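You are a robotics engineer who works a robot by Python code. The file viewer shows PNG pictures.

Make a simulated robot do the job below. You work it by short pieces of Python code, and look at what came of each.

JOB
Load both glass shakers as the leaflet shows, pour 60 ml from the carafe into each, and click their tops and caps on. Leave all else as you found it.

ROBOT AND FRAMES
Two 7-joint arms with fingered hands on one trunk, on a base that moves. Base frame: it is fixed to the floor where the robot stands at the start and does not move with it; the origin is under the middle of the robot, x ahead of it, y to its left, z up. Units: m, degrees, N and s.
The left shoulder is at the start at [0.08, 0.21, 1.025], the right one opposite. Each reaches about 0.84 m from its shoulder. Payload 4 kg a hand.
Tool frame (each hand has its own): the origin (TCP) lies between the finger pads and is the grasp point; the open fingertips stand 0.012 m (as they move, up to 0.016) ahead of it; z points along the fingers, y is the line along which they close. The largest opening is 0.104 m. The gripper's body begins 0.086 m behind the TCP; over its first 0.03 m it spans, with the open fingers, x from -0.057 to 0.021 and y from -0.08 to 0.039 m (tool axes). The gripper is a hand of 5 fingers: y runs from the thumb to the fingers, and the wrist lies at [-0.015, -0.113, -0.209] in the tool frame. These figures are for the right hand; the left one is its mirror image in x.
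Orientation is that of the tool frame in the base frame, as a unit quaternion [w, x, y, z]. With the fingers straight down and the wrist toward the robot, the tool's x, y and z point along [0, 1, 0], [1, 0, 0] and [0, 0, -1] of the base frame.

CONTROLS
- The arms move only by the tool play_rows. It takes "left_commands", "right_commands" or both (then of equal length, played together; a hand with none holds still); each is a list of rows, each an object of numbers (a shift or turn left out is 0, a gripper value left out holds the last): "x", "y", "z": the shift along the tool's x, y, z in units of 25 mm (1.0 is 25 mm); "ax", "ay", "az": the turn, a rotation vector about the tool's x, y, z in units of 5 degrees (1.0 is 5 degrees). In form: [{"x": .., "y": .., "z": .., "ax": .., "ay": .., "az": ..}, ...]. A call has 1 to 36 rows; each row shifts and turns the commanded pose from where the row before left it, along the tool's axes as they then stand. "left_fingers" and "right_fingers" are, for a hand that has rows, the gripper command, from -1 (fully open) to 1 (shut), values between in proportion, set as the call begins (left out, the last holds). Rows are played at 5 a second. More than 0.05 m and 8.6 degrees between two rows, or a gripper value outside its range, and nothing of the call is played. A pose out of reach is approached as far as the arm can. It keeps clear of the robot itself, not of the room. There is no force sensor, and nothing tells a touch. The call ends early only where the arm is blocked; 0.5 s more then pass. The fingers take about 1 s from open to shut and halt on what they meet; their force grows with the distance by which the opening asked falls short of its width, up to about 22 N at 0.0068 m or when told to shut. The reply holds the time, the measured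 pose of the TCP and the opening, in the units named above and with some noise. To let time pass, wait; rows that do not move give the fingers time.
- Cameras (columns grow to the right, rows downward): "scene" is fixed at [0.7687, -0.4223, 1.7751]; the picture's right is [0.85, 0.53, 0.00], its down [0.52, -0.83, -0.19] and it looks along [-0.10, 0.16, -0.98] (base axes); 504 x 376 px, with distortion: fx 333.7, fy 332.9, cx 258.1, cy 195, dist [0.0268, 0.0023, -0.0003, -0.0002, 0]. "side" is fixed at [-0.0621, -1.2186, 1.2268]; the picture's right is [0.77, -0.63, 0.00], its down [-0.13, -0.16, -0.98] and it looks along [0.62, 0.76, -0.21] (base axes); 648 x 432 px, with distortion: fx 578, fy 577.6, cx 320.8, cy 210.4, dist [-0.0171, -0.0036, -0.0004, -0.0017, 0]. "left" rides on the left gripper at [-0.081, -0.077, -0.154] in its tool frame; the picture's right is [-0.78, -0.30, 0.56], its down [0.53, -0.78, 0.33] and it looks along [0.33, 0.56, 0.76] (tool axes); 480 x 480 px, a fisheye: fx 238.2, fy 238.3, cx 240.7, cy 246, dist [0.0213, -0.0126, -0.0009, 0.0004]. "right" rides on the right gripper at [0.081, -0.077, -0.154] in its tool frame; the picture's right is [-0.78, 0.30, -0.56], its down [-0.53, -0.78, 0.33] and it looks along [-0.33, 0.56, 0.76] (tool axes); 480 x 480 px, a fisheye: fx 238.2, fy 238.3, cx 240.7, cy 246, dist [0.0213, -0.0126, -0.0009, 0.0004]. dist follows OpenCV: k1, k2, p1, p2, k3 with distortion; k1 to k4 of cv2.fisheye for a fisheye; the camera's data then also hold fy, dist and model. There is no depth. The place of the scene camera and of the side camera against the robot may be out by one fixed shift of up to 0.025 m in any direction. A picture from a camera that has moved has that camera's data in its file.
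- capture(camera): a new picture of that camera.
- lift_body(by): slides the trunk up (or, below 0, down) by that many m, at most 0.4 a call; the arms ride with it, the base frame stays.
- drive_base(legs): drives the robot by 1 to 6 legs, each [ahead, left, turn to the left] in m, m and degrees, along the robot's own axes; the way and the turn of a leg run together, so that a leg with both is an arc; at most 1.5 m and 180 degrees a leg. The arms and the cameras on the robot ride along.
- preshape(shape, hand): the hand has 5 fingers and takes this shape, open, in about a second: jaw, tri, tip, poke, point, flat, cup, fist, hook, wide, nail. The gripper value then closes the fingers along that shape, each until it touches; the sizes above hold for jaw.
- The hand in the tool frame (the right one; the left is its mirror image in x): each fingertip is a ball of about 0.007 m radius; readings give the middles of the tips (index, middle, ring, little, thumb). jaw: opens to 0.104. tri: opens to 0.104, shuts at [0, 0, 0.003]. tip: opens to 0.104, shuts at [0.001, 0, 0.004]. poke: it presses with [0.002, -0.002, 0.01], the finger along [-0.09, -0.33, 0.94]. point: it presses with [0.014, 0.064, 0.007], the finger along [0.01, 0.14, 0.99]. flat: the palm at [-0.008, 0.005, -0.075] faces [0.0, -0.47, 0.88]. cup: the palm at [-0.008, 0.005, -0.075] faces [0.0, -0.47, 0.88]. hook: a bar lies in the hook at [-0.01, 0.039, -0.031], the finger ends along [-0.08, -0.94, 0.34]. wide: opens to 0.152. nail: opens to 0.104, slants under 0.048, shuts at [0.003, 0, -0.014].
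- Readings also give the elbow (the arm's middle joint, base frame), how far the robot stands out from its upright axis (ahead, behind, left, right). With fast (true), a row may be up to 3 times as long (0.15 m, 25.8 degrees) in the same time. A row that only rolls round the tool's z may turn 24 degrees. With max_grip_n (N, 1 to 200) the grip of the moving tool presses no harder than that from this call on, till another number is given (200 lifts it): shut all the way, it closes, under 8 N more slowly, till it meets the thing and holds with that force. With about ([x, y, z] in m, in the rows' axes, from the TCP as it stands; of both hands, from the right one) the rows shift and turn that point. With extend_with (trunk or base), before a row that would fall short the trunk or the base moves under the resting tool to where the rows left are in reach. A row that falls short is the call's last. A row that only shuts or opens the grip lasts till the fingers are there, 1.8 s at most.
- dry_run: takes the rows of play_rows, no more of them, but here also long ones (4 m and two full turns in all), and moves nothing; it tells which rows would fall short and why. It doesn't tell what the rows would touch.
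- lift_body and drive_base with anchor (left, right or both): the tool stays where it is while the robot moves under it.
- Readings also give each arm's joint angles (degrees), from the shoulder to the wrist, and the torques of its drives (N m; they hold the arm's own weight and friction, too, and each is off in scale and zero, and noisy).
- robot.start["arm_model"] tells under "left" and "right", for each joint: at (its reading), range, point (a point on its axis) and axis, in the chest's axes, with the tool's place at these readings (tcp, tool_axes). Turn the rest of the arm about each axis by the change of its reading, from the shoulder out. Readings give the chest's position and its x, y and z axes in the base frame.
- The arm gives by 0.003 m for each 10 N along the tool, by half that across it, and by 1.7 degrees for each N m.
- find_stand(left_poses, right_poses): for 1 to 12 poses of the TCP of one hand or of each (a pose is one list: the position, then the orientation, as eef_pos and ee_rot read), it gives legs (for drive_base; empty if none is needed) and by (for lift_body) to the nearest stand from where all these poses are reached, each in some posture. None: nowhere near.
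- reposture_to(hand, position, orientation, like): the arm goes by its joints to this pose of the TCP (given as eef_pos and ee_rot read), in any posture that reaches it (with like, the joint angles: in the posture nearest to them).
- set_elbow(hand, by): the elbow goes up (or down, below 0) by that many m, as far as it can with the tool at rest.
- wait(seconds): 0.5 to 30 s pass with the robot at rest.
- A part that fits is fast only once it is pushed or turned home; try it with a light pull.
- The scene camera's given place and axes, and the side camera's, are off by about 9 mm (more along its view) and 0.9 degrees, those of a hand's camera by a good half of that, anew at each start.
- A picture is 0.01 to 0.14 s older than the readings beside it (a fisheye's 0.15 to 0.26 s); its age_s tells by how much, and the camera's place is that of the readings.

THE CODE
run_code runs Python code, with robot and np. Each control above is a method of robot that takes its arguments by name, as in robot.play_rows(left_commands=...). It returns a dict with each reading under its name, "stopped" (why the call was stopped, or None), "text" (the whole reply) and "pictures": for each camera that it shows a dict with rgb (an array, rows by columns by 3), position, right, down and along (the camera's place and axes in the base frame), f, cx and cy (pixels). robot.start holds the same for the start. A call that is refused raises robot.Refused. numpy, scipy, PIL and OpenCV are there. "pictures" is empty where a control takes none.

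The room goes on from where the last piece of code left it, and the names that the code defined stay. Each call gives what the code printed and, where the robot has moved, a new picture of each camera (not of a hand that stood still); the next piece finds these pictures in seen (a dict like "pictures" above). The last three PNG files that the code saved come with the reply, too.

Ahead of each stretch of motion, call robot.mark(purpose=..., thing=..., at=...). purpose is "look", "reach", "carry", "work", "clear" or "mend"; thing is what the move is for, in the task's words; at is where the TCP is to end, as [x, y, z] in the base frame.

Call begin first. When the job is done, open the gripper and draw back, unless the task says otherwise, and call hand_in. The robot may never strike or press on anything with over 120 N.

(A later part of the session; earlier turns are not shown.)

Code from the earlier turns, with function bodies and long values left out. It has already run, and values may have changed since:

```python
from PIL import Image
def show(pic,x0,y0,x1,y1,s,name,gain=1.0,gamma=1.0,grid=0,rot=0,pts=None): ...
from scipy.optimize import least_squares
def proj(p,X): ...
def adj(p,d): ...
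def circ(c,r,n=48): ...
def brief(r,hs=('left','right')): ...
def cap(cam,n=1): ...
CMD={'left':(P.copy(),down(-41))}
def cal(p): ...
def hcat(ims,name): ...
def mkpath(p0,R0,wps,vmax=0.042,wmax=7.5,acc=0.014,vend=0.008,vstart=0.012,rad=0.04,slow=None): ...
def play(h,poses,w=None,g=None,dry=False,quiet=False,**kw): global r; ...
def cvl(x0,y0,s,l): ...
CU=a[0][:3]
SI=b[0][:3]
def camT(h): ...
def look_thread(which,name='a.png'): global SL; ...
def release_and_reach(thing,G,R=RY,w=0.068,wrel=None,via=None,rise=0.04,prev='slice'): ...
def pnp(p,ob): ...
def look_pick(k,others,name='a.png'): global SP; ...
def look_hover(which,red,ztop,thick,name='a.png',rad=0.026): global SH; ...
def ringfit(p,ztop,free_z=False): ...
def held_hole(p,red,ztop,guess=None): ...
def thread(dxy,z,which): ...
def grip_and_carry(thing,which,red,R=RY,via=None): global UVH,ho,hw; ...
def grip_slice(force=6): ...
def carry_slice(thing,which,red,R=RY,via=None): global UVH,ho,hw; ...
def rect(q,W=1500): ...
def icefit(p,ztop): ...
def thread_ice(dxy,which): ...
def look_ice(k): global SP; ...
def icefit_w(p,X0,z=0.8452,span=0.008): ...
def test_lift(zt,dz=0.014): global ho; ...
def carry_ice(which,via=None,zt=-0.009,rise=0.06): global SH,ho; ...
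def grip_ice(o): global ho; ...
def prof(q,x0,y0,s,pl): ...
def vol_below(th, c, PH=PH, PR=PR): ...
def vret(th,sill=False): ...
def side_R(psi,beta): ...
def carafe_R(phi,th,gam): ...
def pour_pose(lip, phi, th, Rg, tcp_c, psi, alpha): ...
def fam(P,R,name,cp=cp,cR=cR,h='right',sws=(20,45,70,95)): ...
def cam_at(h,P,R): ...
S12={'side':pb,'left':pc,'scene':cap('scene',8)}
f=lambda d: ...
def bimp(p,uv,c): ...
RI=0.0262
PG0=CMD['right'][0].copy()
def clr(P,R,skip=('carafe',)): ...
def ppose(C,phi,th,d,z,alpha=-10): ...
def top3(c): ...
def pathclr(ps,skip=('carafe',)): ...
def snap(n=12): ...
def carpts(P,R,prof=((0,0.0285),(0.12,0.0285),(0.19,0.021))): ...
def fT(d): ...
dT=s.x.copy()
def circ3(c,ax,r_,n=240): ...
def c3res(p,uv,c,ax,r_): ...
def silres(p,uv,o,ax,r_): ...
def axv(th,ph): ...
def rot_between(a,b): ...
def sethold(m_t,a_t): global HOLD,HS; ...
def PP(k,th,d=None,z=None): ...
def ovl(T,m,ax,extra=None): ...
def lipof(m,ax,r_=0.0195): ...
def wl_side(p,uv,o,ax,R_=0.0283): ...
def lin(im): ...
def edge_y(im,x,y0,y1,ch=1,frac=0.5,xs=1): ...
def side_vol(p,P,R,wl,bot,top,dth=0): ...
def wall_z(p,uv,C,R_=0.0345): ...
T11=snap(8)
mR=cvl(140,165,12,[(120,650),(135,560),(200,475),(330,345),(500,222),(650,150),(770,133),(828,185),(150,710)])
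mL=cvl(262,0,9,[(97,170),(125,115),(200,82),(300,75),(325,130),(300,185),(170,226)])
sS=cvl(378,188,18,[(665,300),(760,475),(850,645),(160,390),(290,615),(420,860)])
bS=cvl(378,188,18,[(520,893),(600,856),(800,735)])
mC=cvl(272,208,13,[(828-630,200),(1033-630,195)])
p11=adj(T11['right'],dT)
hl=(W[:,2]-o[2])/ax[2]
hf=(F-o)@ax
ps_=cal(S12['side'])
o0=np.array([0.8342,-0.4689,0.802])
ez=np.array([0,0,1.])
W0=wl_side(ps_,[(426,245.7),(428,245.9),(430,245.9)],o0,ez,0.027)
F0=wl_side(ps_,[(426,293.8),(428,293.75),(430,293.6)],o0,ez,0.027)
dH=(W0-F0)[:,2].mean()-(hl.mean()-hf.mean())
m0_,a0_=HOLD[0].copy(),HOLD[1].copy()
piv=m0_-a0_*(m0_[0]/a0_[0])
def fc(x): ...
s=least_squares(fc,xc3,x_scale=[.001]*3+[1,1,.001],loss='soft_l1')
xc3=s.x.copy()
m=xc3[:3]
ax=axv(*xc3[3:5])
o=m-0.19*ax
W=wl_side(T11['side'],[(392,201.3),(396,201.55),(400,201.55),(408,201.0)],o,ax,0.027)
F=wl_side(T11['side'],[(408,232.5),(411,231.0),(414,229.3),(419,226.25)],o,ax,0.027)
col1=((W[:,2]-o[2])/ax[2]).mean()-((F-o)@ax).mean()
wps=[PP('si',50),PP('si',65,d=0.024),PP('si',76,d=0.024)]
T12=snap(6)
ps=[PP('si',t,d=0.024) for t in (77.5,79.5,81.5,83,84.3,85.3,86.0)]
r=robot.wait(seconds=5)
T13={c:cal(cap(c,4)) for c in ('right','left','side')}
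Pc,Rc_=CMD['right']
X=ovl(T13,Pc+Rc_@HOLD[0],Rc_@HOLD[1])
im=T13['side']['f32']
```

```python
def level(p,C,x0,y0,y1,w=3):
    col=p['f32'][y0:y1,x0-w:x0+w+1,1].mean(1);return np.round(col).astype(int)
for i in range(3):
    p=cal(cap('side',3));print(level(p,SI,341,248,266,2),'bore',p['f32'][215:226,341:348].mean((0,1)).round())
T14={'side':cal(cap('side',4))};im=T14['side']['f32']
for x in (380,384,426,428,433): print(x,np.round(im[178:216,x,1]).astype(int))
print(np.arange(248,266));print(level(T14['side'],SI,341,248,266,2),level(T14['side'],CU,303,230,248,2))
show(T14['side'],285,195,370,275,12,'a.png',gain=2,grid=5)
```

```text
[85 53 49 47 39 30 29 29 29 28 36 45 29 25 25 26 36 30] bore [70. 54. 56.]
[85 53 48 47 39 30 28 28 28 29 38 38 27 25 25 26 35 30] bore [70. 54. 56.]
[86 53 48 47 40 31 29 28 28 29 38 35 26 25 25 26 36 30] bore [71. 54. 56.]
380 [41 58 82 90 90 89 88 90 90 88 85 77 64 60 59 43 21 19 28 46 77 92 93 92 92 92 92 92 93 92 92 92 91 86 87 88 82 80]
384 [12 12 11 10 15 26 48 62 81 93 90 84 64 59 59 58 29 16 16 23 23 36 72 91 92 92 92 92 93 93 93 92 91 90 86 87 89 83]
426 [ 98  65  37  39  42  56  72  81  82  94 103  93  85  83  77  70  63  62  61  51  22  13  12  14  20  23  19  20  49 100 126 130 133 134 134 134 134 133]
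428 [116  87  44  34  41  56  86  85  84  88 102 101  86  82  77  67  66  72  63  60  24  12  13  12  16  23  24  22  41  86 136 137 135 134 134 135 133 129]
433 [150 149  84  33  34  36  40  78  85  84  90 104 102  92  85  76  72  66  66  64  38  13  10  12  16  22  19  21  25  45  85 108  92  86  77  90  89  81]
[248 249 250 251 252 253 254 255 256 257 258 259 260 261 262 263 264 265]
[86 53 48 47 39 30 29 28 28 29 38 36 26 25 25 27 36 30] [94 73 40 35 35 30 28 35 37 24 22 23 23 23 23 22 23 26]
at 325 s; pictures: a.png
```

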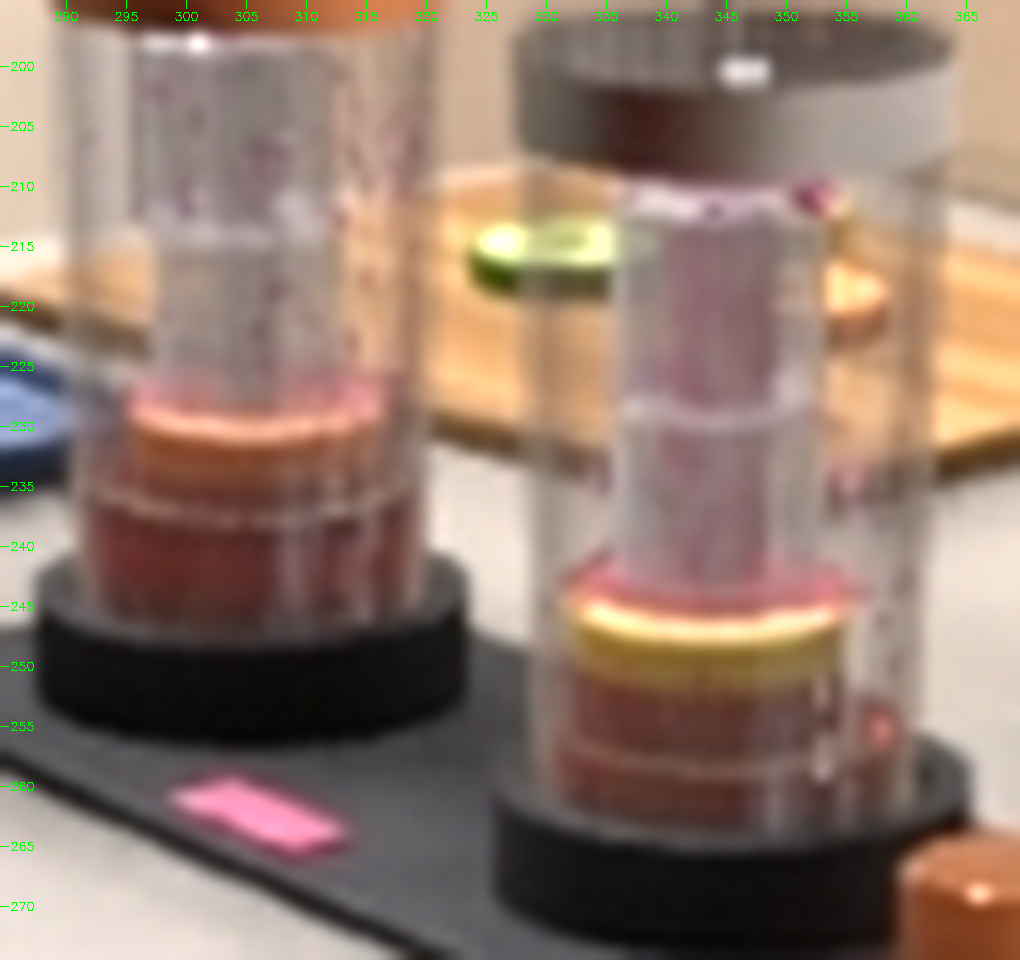

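```python
print('si level',wall_z(T14['side'],[(341,258.42)],SI),'cu',wall_z(T14['side'],[(303,237.55)],CU))
print('holder tops',wall_z(T14['side'],[(341,264.4)],SI,0.038),wall_z(T14['side'],[(303,247.5)],CU,0.038))
v14=side_vol(T14['side'],*CMD['right'],[(380,193.1),(384,193.65),(426,197.3),(428,197.6),(433,198.0)],[(426,206.5),(428,207.0),(380,197.5)][:2],[(426,178.9),(428,179.15),(433,180.0)])
im=T12['side']['f32']
for x in (380,384,402,426,428,433): print(x,np.round(im[186:226,x,1]).astype(int))
for i in range(2):
    p=cal(cap('side',3));print(level(p,SI,341,248,266,2),'bore',p['f32'][215:226,341:348].mean((0,1)).round())
pr=cal(cap('right',2));show(pr,10,100,230,300,5,'a.png',gain=1.8,grid=10)
```

```text
si level [0.841] cu [0.8536]
holder tops [0.8284] [0.8295]
th 86.0 dz 0.0011 R 0.0283 [-0.09  0.09  0.02  0.06 -0.08] level [0.9933 0.9928 0.993  0.9928 0.9928] lip z 0.9895 V 99.6
380 [ 89  89  90  92  90  88  88  85  83  76  65  61  58  39  27  31  48  73  88  92  92  92  92  92  90  86  86  87  81  80  99 108 102  88  95 106 102  94  93  91]
384 [ 27  50  80  90  92  92  90  89  93  84  63  56  57  54  30  16  17  30  44  68  89  92  93  92  92  90  87  87  88  82  79 103 111 106 106 116 130 136 139 140]
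402 [ 47  40  36  34  27  25  40  38  43  49  52  61  65  61  56  33  12   9  11  12  14  15  15  28  44  54  75  96  83  74  72  74  75  80  81  79 125 142 134 117]
426 [60 56 49 45 36 44 44 45 53 59 81 92 83 82 79 87 76 42 15 15 18 22 16 15 15 10 10 10 11 14 20 24 13 22 48 64 66 65 66 65]
428 [ 46  42  34  38  70 108  98  50  42  58  75  84  86  93  98  82  78  63  24  13  16  18  15  16  18  11   6  15  13  14  16  23  18  13  28  52  76  72  66  67]
433 [144 142 136 126 129 133 141 142  88  43  46  49  69  84  78  80  68  54  65  57  32  18  18  18  17  15  19   4   8  10  12  15  18  20  18  17  34  59  66  67]
[86 53 48 46 40 30 29 29 28 29 38 35 26 25 25 26 36 30] bore [70. 54. 56.]
[86 53 48 47 39 30 29 28 27 29 38 35 27 25 25 27 36 30] bore [70. 55. 56.]
at 332 s; pictures: a.png
```

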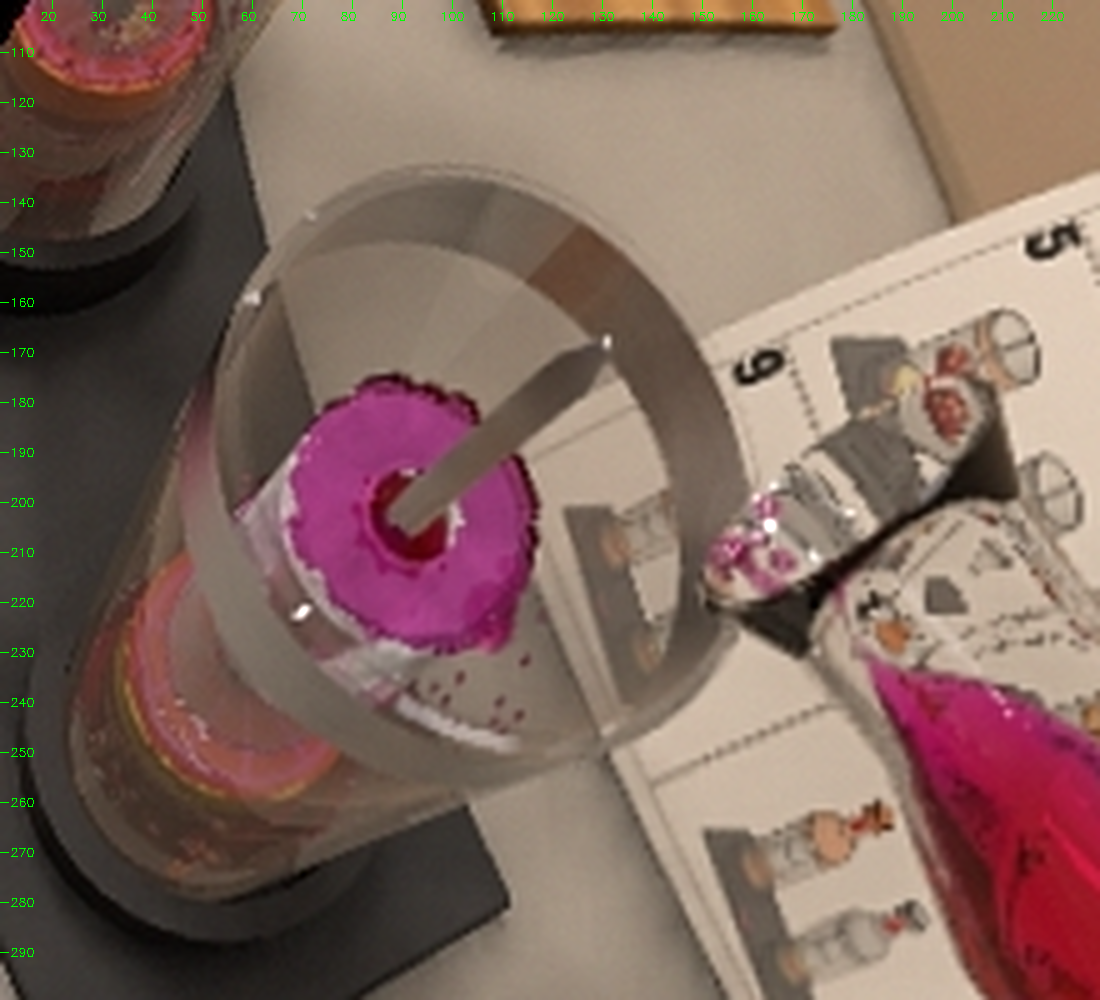

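```python
P12,R12=PP('si',76,d=0.024)
im=T12['side']['f32']
for x in (410,414,418,422,426,430): print(x,np.round(im[186:226,x,1]).astype(int))
v12=side_vol(T12['side'],P12,R12,[(380,198.9),(384,199.8),(402,200.9)],[(426,219.8),(428,220.6),(433,222.3)],[(426,191.3),(428,191.9),(433,193.7)][2:])
T15={'side':cal(cap('side',6)),'left':cal(cap('left',4))};im=T15['side']['f32']
for x in (380,384,402,426,428,433): print(x,np.round(im[172:212,x,1]).astype(int))
ims=[show(T['side'],350,170,452,228,12,None,gain=1.6,grid=5) for T in (T12,T15)]
o=Image.new('RGB',(ims[0].width,ims[0].height*2));o.paste(ims[0],(0,0));o.paste(ims[1],(0,ims[0].height));o.save('c.png')
show(T15['left'],300,50,410,180,9,'a.png',gain=1.7,grid=10)
```

```text
410 [ 43  54  77  82  66  40  51  82  96 100  87  71  61  64  59  45  24  12  14  14  13   9  12  15  13  15  30  49  58  80  96 113 112  99  85  74  73  71  72  92]
414 [ 15  43  49  60  51  37  34  36  35  36  56  65  55  68  66  59  35  18   9  16  11  13  12  12  14  15  15  26  42  56  65  88  87  74  72  72  73  80 103 127]
418 [  6  14  31  50  49  52  45  38  34  32  31  53  93  88  75  63  34  21  21  22  15   7  10  13  12  13  14  14  21  34  41  51  92 132 133 140 139 133 125 123]
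422 [ 36  38  38  41  52  47  56  47  46  47  47  43  56  81  89  81  42  20  16  20  17  18  20   8   7  11  13  14  14  20  23  15  36  84 128 137 122  99  74  80]
426 [60 56 49 45 36 44 44 45 53 59 81 92 83 82 79 87 76 42 15 15 18 22 16 15 15 10 10 10 11 14 20 24 13 22 48 64 66 65 66 65]
430 [ 34  45  88 135 148 150 140  78  40  53  58  77  86  92 116  98  74  67  54  25  13  16  17  16  16  16   0   8  11  11  14  18  21  16  17  43  73  80  70  67]
th 76.0 dz 0.0009 R 0.0280 [-0.04  0.05 -0.01 -0.  ] level [0.9806 0.9796 0.9812] lip z 0.9902 V 151.8
380 [ 7  9 21 22 22 29 40 58 82 91 89 89 89 90 90 88 85 76 64 60 60 40 20 19 28 46 77 92 93 92 92 92 92 92 92 92 92 92 90 86]
384 [18 23 19 14 12 12 12 11 10  9 15 26 49 63 82 94 92 84 65 60 60 59 29 16 16 24 23 36 73 91 92 93 93 93 94 93 92 92 91 90]
402 [ 58  57  51  45  55  58  52  37  41  35  31  26  29  36  37  51  62  72  68  62  60  59  59  46  21  16  15  19  35  48  51  68  99  98  78  66  62  78 116 122]
426 [138 125 114  99  94  96  98  66  37  38  42  57  72  82  82  93 103  94  86  84  76  70  63  63  62  48  20  14  13  15  20  23  19  20  48  99 126 131 133 135]
428 [113  98  63  77  92 114 116  88  44  34  42  56  85  85  84  88 101 101  86  82  79  68  66  73  64  56  23  12  13  13  16  23  24  22  40  85 134 137 134 134]
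433 [ 83  82  97 123 140 146 150 148  87  35  35  36  39  77  85  84  89 104 104  93  85  73  67  65  66  64  35  12  11  12  16  23  20  22  24  45  83 107  91  86]
at 339 s; pictures: c.png, a.png
```

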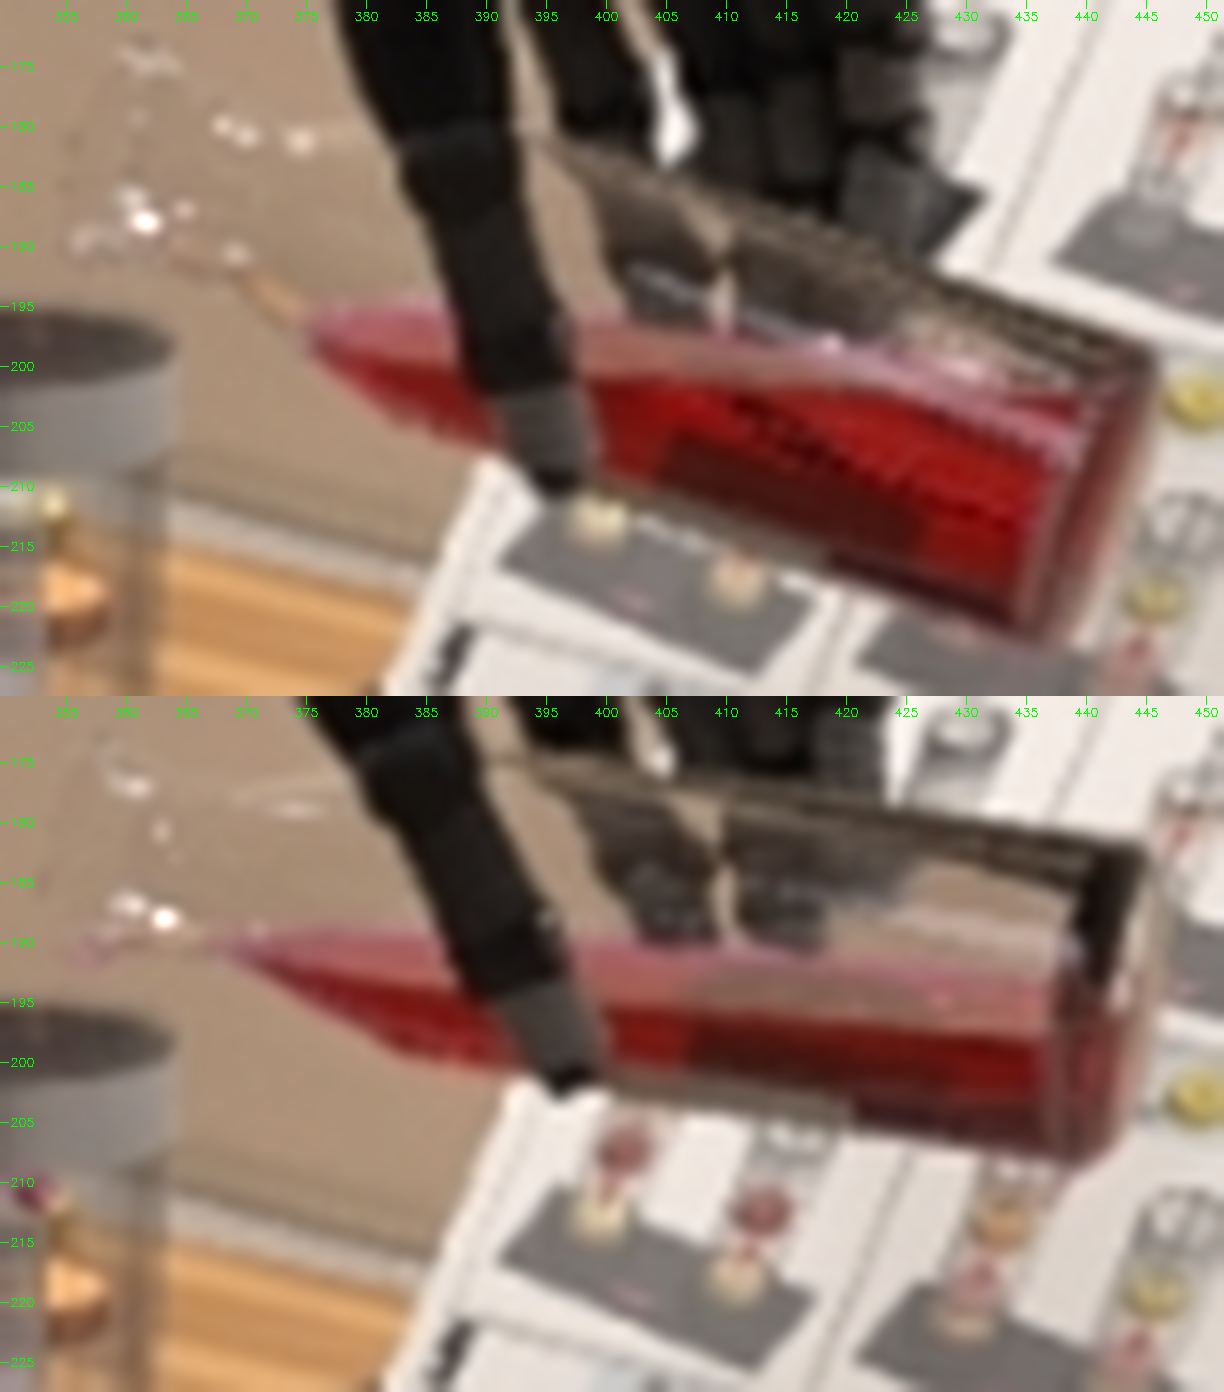

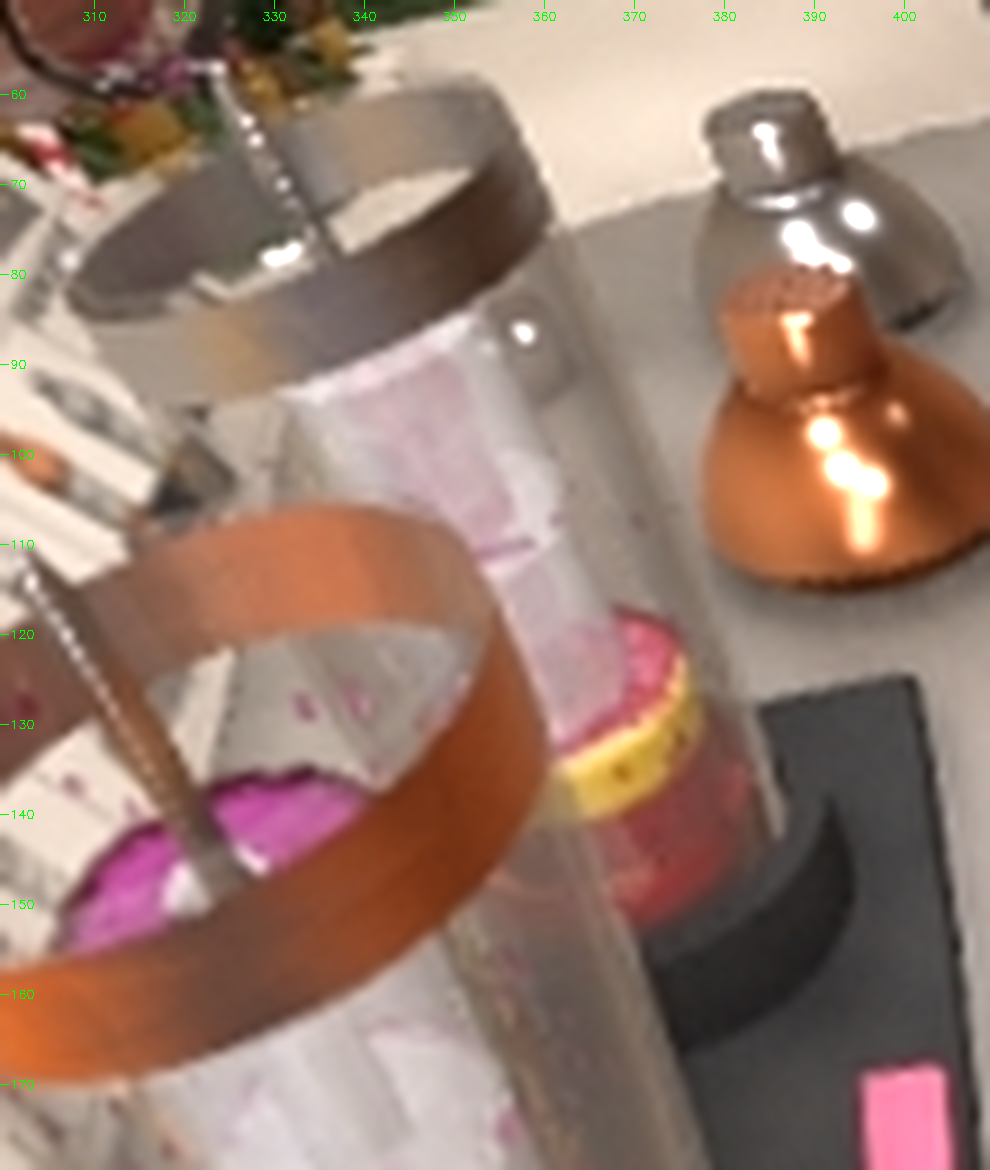

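```python
play('right',[PP('si',86.8,d=0.026)])
r=robot.wait(seconds=4);print(r['clock'])
for i in range(3):
    p=cal(cap('side',3));print(level(p,SI,341,248,266,2),'bore',p['f32'][215:226,341:348].mean((0,1)).round(),p['f32'][232:240,341:348].mean((0,1)).round())
T16={'side':cal(cap('side',4)),'right':cal(cap('right',2))};im=T16['side']['f32']
for x in (380,384,402,426,428,433): print(x,np.round(im[172:212,x,1]).astype(int))
hcat([show(T16['side'],285,185,375,275,9,None,gain=2,grid=5),show(T16['right'],10,110,220,300,4.2,None,gain=1.8,grid=20)],'a.png')
```

```text
t 342.8 1 rows; stopped None pos [ 0.8494 -0.3808  0.9983] err mm [ 0.5 -0.8  1.4] deg [ 0.4 -0.  -0.1] w 0.0434 elbow [0.4382, -0.4116, 1.0123] q [73.0, 27.8, -76.5, 116.7, 31.1, -68.0, -28.5] chest [0.4254, -0.0551, 1.2803]
347.2
[87 57 54 52 43 31 29 28 29 36 39 28 25 25 25 26 36 30] bore [70. 54. 56.] [71. 56. 57.]
[87 57 53 52 43 31 29 28 29 37 37 27 25 25 25 27 36 30] bore [70. 54. 56.] [71. 56. 57.]
[89 57 54 53 43 31 30 28 30 39 35 26 25 25 24 26 36 30] bore [71. 54. 56.] [71. 56. 57.]
380 [ 7 14 22 32 53 57 78 90 92 90 89 88 88 89 89 86 82 65 62 60 52 29 19 23 40 73 93 94 93 92 92 93 92 92 93 93 92 92 90 86]
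384 [19 18 15 12 11 11 10  9 13 27 42 63 80 90 94 91 87 71 63 60 60 44 21 16 23 31 42 73 91 94 93 93 92 93 92 93 93 92 90 90]
402 [ 32  31  29  54  56  52  40  44  38  35  28  24  26  38  67  81  82  82  72  62  59  58  56  38  24  28  28  33  45  52  69  93 102  96  78  67  63  78 116 123]
426 [140 126 115 101  96  95  61  33  44  42  50  65  78  79  86 100  89  86  85  82  75  66  65  60  58  35  18  12  14  21  24  19  23  52  98 119 125 130 134 135]
428 [113  98  62  77  94 112  77  38  35  42  63  86  89  87  96 105 100  88  86  84  78  68  64  62  60  45  22  12  14  19  23  22  22  45  96 131 134 133 133 133]
433 [ 84  82  97 123 140 149 142  70  28  33  38  58  87  88  88  98 106 103  88  86  80  68  64  64  62  58  29  12  12  17  22  19  22  26  53 102 116 108  90  85]
at 355 s; pictures: scene, side, a.png
```

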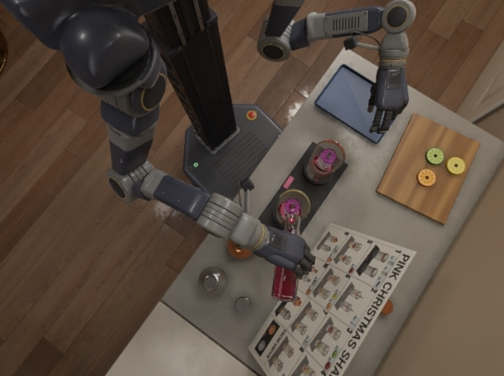

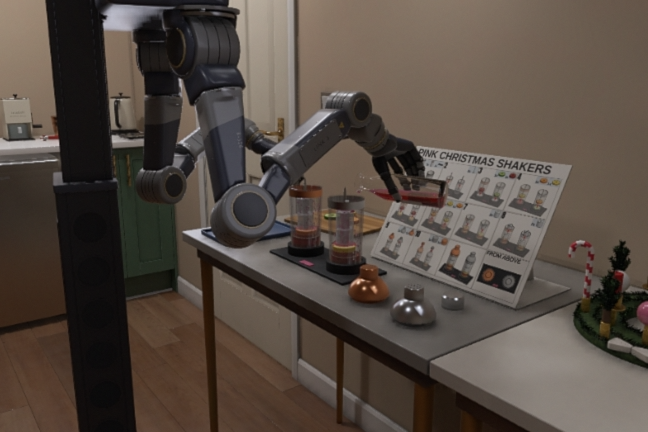

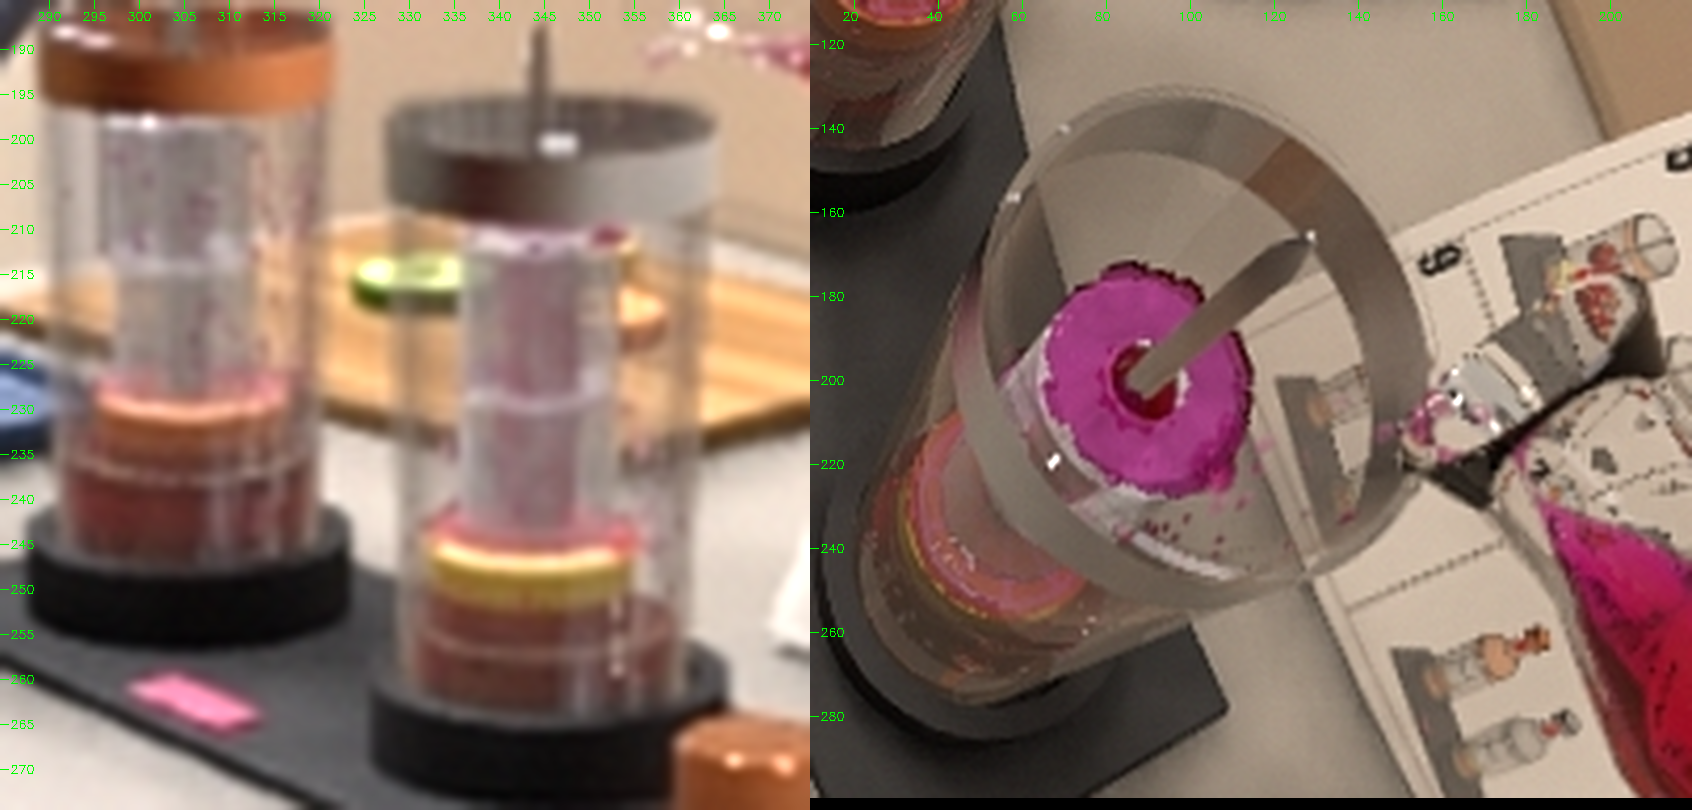

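```python
def peak(p,x0,y0,y1,w=2):
    col=p['f32'][y0:y1,x0-w:x0+w+1,1].mean(1);i=col[1:-1].argmax()+1;a,b,c=col[i-1:i+2];return y0+i+0.5*(a-c)/(a-2*b+c)
for i in range(5):
    p=cal(cap('side',2));y=peak(p,341,253,263);print(round(y,2),wall_z(p,[(341,y)],SI),'bore',p['f32'][215:226,341:348].mean((0,1)).round(),np.round(p['f32'][194:200,426,1]))
```

```text
256.82 [0.8447] bore [70. 54. 56.] [70. 61. 58. 38. 18. 14.]
256.82 [0.8447] bore [70. 54. 56.] [70. 62. 56. 38. 19. 13.]
256.83 [0.8447] bore [70. 54. 56.] [72. 62. 56. 37. 19. 13.]
256.81 [0.8447] bore [70. 54. 56.] [70. 62. 56. 37. 20. 12.]
256.78 [0.8448] bore [71. 54. 56.] [70. 62. 58. 38. 20. 12.]
at 363 s; pictures: none, as the robot has not moved
```

```python
play('right',[PP('si',87.15,d=0.026)])
r=robot.wait(seconds=4);print(r['clock'])
for i in range(4):
    p=cal(cap('side',2));y=peak(p,341,253,263);print(round(y,2),wall_z(p,[(341,y)],SI),'bore',p['f32'][215:226,341:348].mean((0,1)).round(),np.round(p['f32'][194:200,426,1]),np.round(p['f32'][202:209,426,1]))
show(p,285,175,450,275,7,'a.png',gain=1.8,grid=10)
```

```text
t 366.3 1 rows; stopped None pos [ 0.8493 -0.3813  0.9988] err mm [ 0.4 -1.4  1.2] deg [ 0.3 -0.1  0. ] w 0.0434 elbow [0.4357, -0.4141, 1.0132] q [73.2, 27.7, -76.7, 116.8, 30.8, -67.9, -28.7] chest [0.4254, -0.0551, 1.2803]
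370.7
255.97 [0.8467] bore [70. 54. 56.] [63. 59. 59. 40. 20. 13.] [ 24.  18.  30.  68. 108. 120. 124.]
255.95 [0.8467] bore [70. 54. 56.] [62. 60. 59. 42. 20. 12.] [ 24.  18.  32.  70. 109. 120. 125.]
255.96 [0.8467] bore [71. 54. 56.] [63. 60. 60. 42. 21. 12.] [ 23.  18.  32.  68. 108. 120. 126.]
255.89 [0.8469] bore [71. 54. 56.] [62. 60. 60. 42. 20. 12.] [ 24.  19.  31.  69. 109. 121. 125.]
at 375 s; pictures: scene, side, a.png
```

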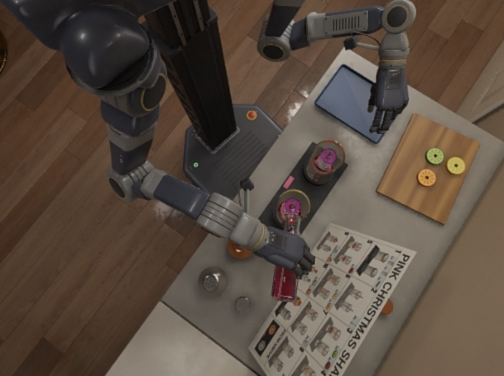

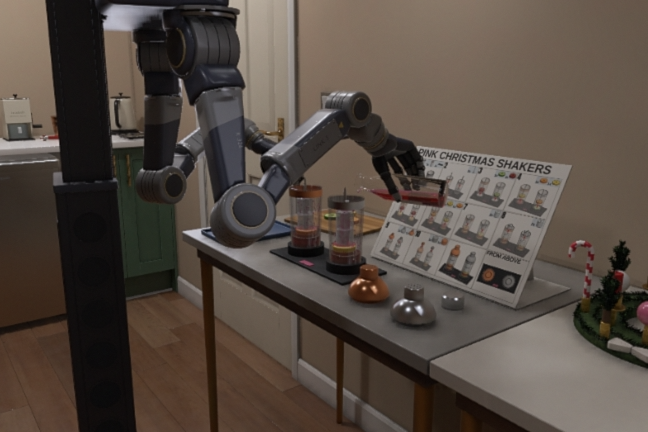

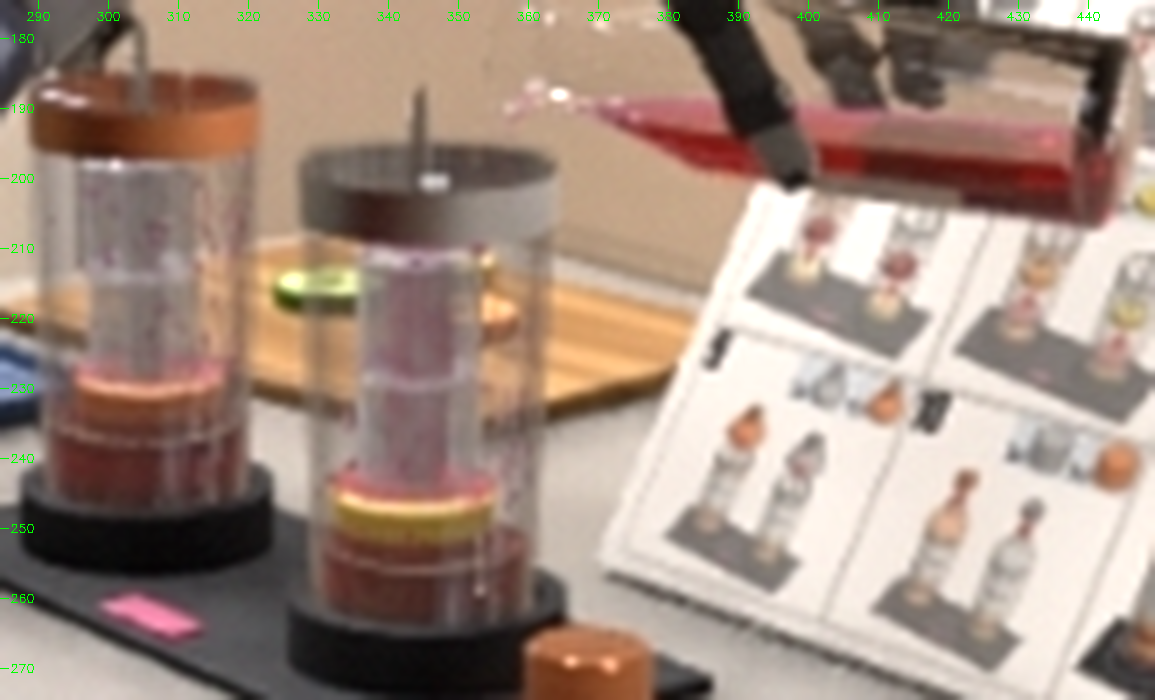

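```python
B=PP('si',33);B=(B[0]+np.array([0.004,-0.025,-0.012]),B[1])
wps=[PP('si',76,d=0.026),PP('si',62,d=0.027),B]
ps=mkpath(*CMD['right'],wps,vmax=0.03,wmax=6.5,acc=0.012,vstart=0.014,vend=0.008,rad=0.04)
pathclr(ps);assert min(min(clr(*p_).values()) for p_ in ps)>0.014 and play('right',ps,dry=True)
robot.mark(purpose='carry',thing='carafe back to its place',at=PG0.tolist())
play('right',ps);brief(r,('right',))
_=cap('side',3)
T17=snap(6)
Pc,Rc_=CMD['right'];X=ovl(T17,Pc+Rc_@HOLD[0],Rc_@HOLD[1])
u,v=proj(T17['side'],Pc)[0];print(u,v)
show(T17['side'],385,190,445,255,16,'a.png',gain=1.6,grid=5,pts=proj(T17['side'],X))
show(T17['right'],140,165,225,245,12,'b.png',gain=1.6,grid=10,pts=proj(adj(T17['right'],dT),X))
hcat([show(T17['side'],285,185,375,275,9,None,gain=2,grid=5),show(T17['scene'],260,215,315,290,10.8,None,gain=1.5,grid=10,pts=proj(T17['scene'],X))],'c.png')
```

```text
clear [('si', (0.017, 0)), ('sirod', (0.025, 2)), ('leaflet', (0.058, 4)), ('Ct', (0.078, 9)), ('table', (0.087, 9))]
10 rows: every row is in reach
t 381.3 10 rows; stopped None pos [ 0.8432 -0.3838  0.9743] err mm [ 0.5 -0.8 -0.3] deg [0.  0.  0.2] w 0.0434 elbow [0.4751, -0.462, 1.0413] q [62.1, 40.0, -56.5, 81.8, 82.3, -81.5, -25.1] chest [0.4257, -0.0556, 1.2797]
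t 381.3 stopped None base [0.4276, -0.0524, -14.3] chest [0.4257, -0.0556, 1.2797]
right [0.8432, -0.3838, 0.9743] [-0.185, 0.548, 0.788, 0.209] w 0.0434 jaw 
  q [62.1, 40.0, -56.5, 81.8, 82.3, -81.5, -25.1] elbow [0.4751, -0.462, 1.0413] 
  tq [0.74, 9.42, 2.88, 7.05, 1.39, 0.94, 0.14] 
  tips [[0.0063, 0.0296, 0.0044], [-0.0114, 0.033, 0.0037], [-0.0275, 0.0326, 0.0008], [-0.0425, 0.026, -0.012], [0.0017, -0.0311, 0.0031]]
401.04223473698363 201.9983773410608
at 396 s; pictures: scene, right, side, a.png, b.png, c.png
```

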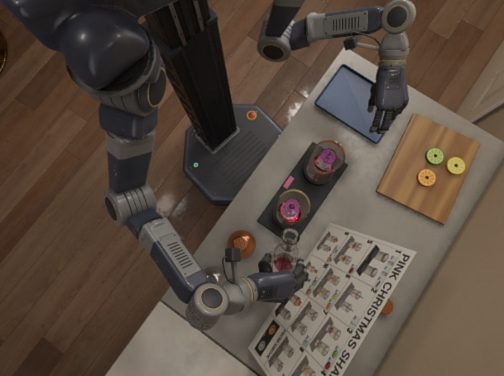

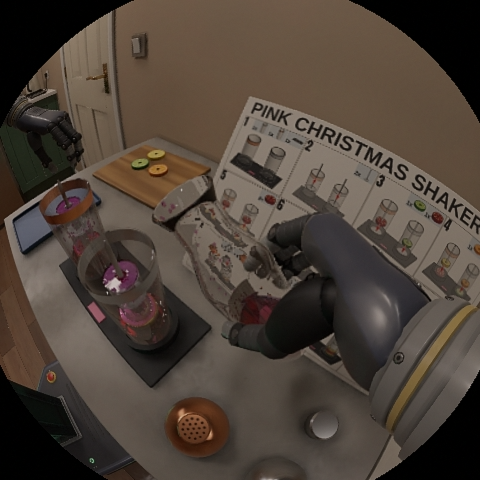

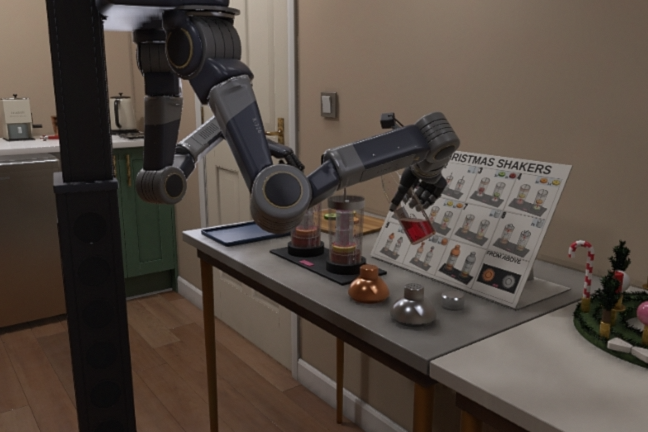

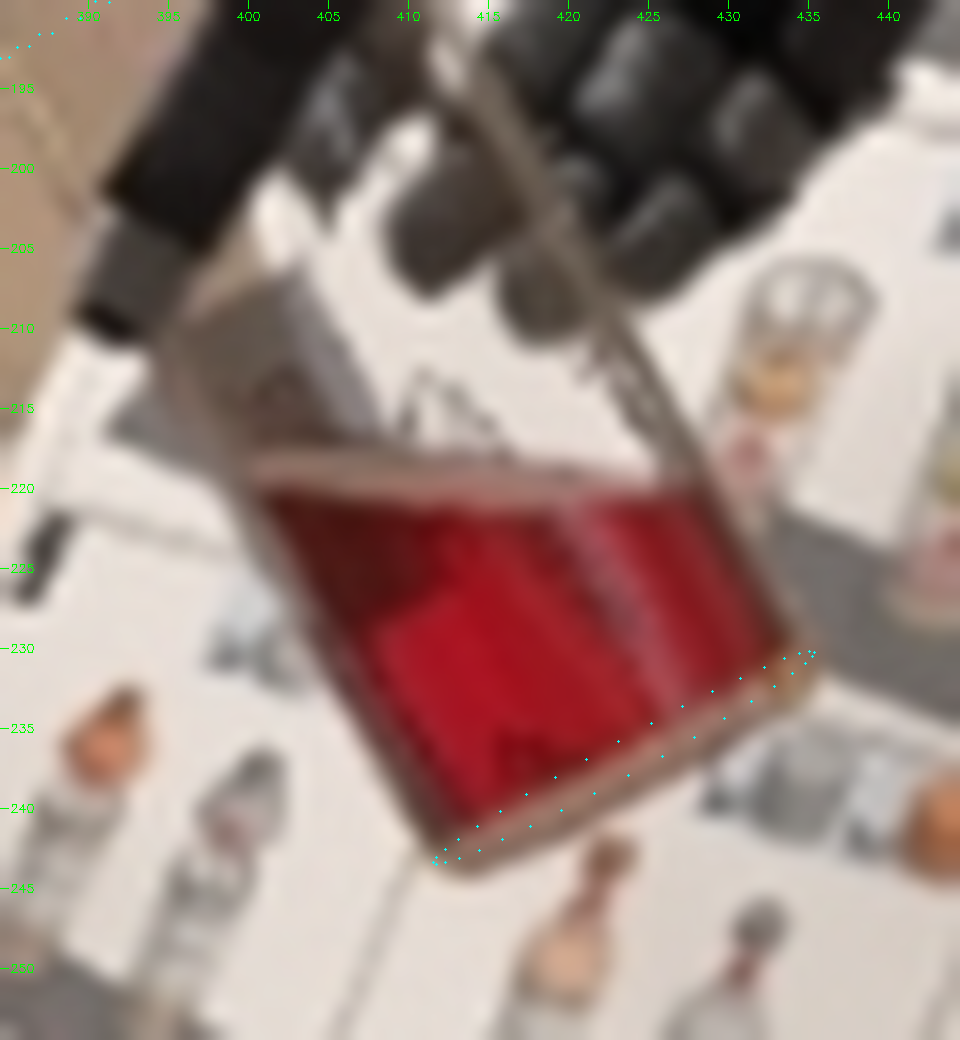

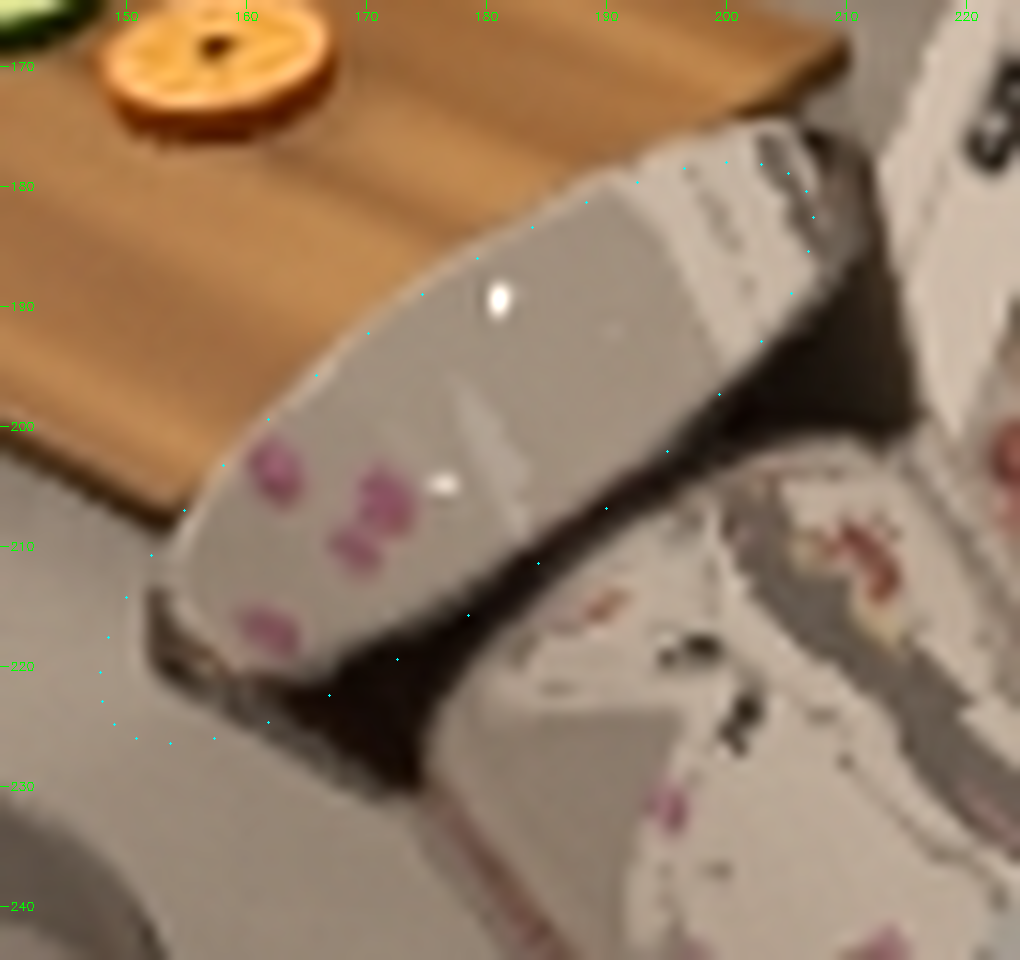

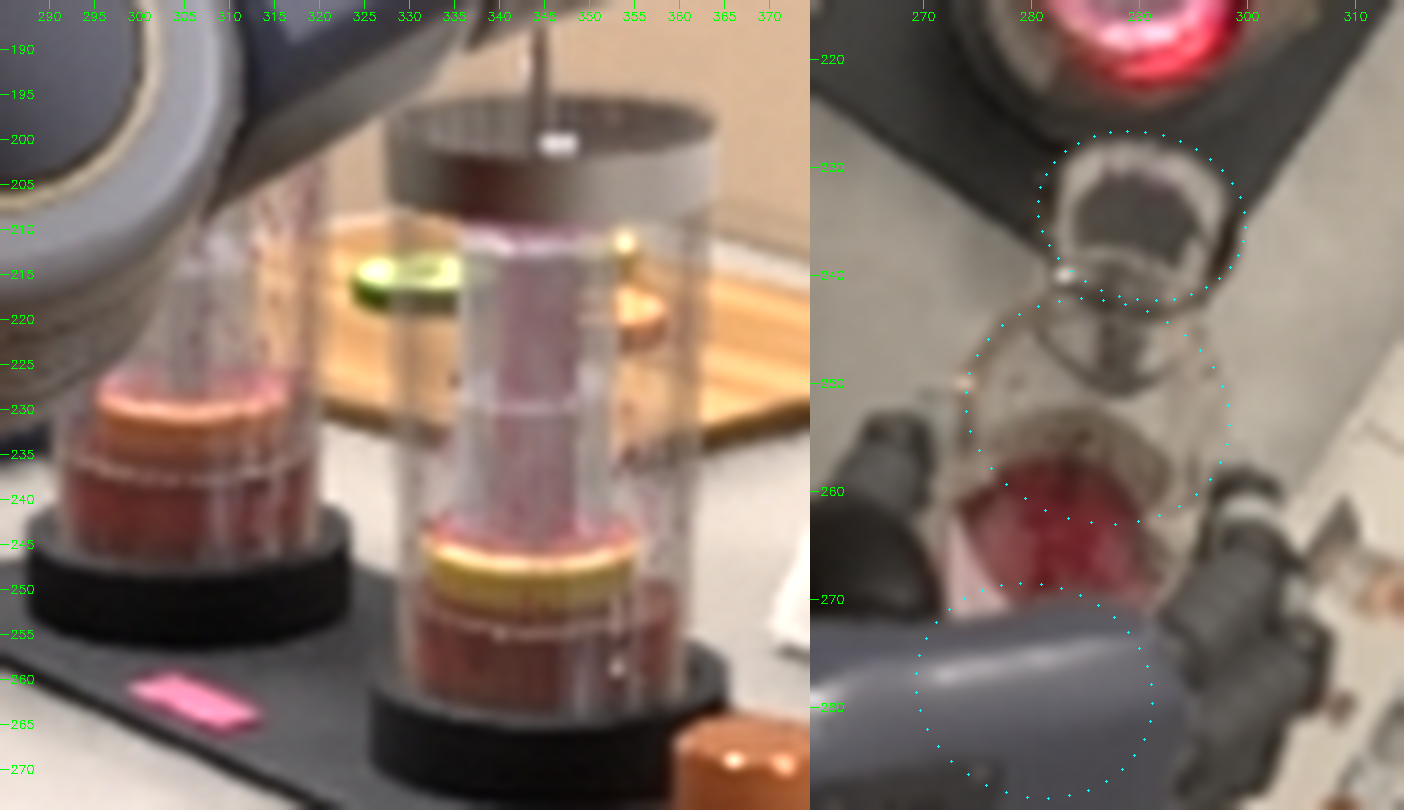

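```python
im=T17['side']['f32']
print(np.arange(215,226))
for x in (406,410,414,417,425): print(x,np.round(im[215:226,x,1]).astype(int))
print(np.arange(230,246))
for x in (416,419,422,429): print(x,np.round(im[230:246,x,1]).astype(int))
mR=cvl(140,165,12,[(147,630),(165,545),(230,450),(350,330),(520,212),(680,135),(810,128),(870,170),(175,690)])
sS=cvl(385,190,16,[(560,185),(640,320),(715,470),(800,625),(225,495),(290,615),(420,845)])
bS=cvl(385,190,16,[(490,872),(570,832),(700,765),(790,715)])
mC=cvl(260,215,10.8,[(1040-810,215),(1248-810,225),(1140-810,133)])
p17=adj(T17['right'],dT)
def fc(x):
    m=x[:3];ax=axv(x[3],x[4]);o=m-0.19*ax;pv=Pc+Rc_@piv
    return np.r_[c3res(p17,mR,m,ax,0.0208)/1.0,silres(T17['side'],sS,o,ax,x[5])/0.3,c3res(T17['side'],bS,o,ax,0.0275)/0.7,c3res(T17['scene'],mC,m,ax,0.0208)/0.8,np.cross(m-pv,ax)/0.001]
s=least_squares(fc,np.r_[Pc+Rc_@HOLD[0],32,115,0.0283],x_scale=[.001]*3+[1,1,.001],loss='soft_l1');print(np.round(s.x,4),np.round(s.fun,1));xc4=s.x.copy()
m=xc4[:3];ax=axv(*xc4[3:5]);o=m-0.19*ax;print(Rc_.T@(m-Pc),Rc_.T@ax,HOLD[:2])
def cross_y(x,y0,y1):
    c=im[y0:y1+1,x,1];h=(c[0]+c[-1])/2
    for i in range(len(c)-1):
        if (c[i]-h)*(c[i+1]-h)<=0: return y0+i+(h-c[i])/(c[i+1]-c[i])
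wl=[(406,cross_y(406,219,222)),(410,cross_y(410,219,223)),(414,cross_y(414,219,223)),(417,cross_y(417,219,223))];fl=[(416,cross_y(416,238,241)),(419,cross_y(419,236,240)),(422,cross_y(422,235,238))];print(wl,fl)
W=wl_side(T17['side'],wl,o,ax,0.027);F=wl_side(T17['side'],fl,o,ax,0.027)
col2=((W[:,2]-o[2])/ax[2]).mean()-((F-o)@ax).mean();print((W[:,2]-o[2])/ax[2],(F-o)@ax,col2,'silver ml',np.pi*RI**2*(col1-col2)*1e6,'total',np.pi*RI**2*(0.0998-col2)*1e6)
y=peak(T17['side'],341,253,263);print('si level',y,wall_z(T17['side'],[(341,y)],SI))
```

```text
[215 216 217 218 219 220 221 222 223 224 225]
406 [76 64 48 65 68 61 28 13 13 15 17]
410 [98 79 82 68 68 69 43 16 13 14 15]
414 [111 107 109  82  76  70  53  26  14  12  13]
417 [137 138 132 100  79  74  60  30  20  20  22]
425 [ 80  66  85 113 107  75  35  17  16  19  22]
[230 231 232 233 234 235 236 237 238 239 240 241 242 243 244 245]
416 [ 11  10  12  13  15  12   7   9  11  19  38  66  68  74 114 136]
419 [ 17  15  14  14  14  15  13  12  23  51  71  71  78 120 135 136]
422 [22 23 22 20 18 16 19 37 64 71 70 94 85 63 62 72]
429 [ 17  18  24  41  66  70  61  74  95  85  78 122 133 132 131 131]
[  0.823   -0.3366   1.0657  31.8768 115.0087   0.0289] [ 0.7 -0.2 -0.4 -0.5 -0.5 -0.9  0.1  0.   0.1  0.2  1.1 -0.3 -0.4 -0.   0.2 -0.4 -2.9 -2.6 -2.7 -3.1 -0.3  0.2 -1.  -0.2 -1.6  0.8]
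[ 0.0904  0.0073 -0.051 ] [ 0.8926  0.0447 -0.4487] (array([ 0.0912,  0.0057, -0.0482]), array([ 0.9012,  0.0414, -0.4314]))
[(406, np.float64(220.60552763819095)), (410, np.float64(221.07668711656441)), (414, np.float64(221.31055900621118)), (417, np.float64(221.35714285714286))] [(416, np.float64(240.03254437869822)), (419, np.float64(238.68343195266272)), (422, np.float64(237.10802469135803))]
[0.044  0.044  0.0441 0.0441] [0.0026 0.0025 0.0026] 0.041526157749109595 silver ml 67.60061318842537 total 125.6684068292008
si level 254.78323699421966 [0.8494]
at 396 s; pictures: none, as the robot has not moved
```

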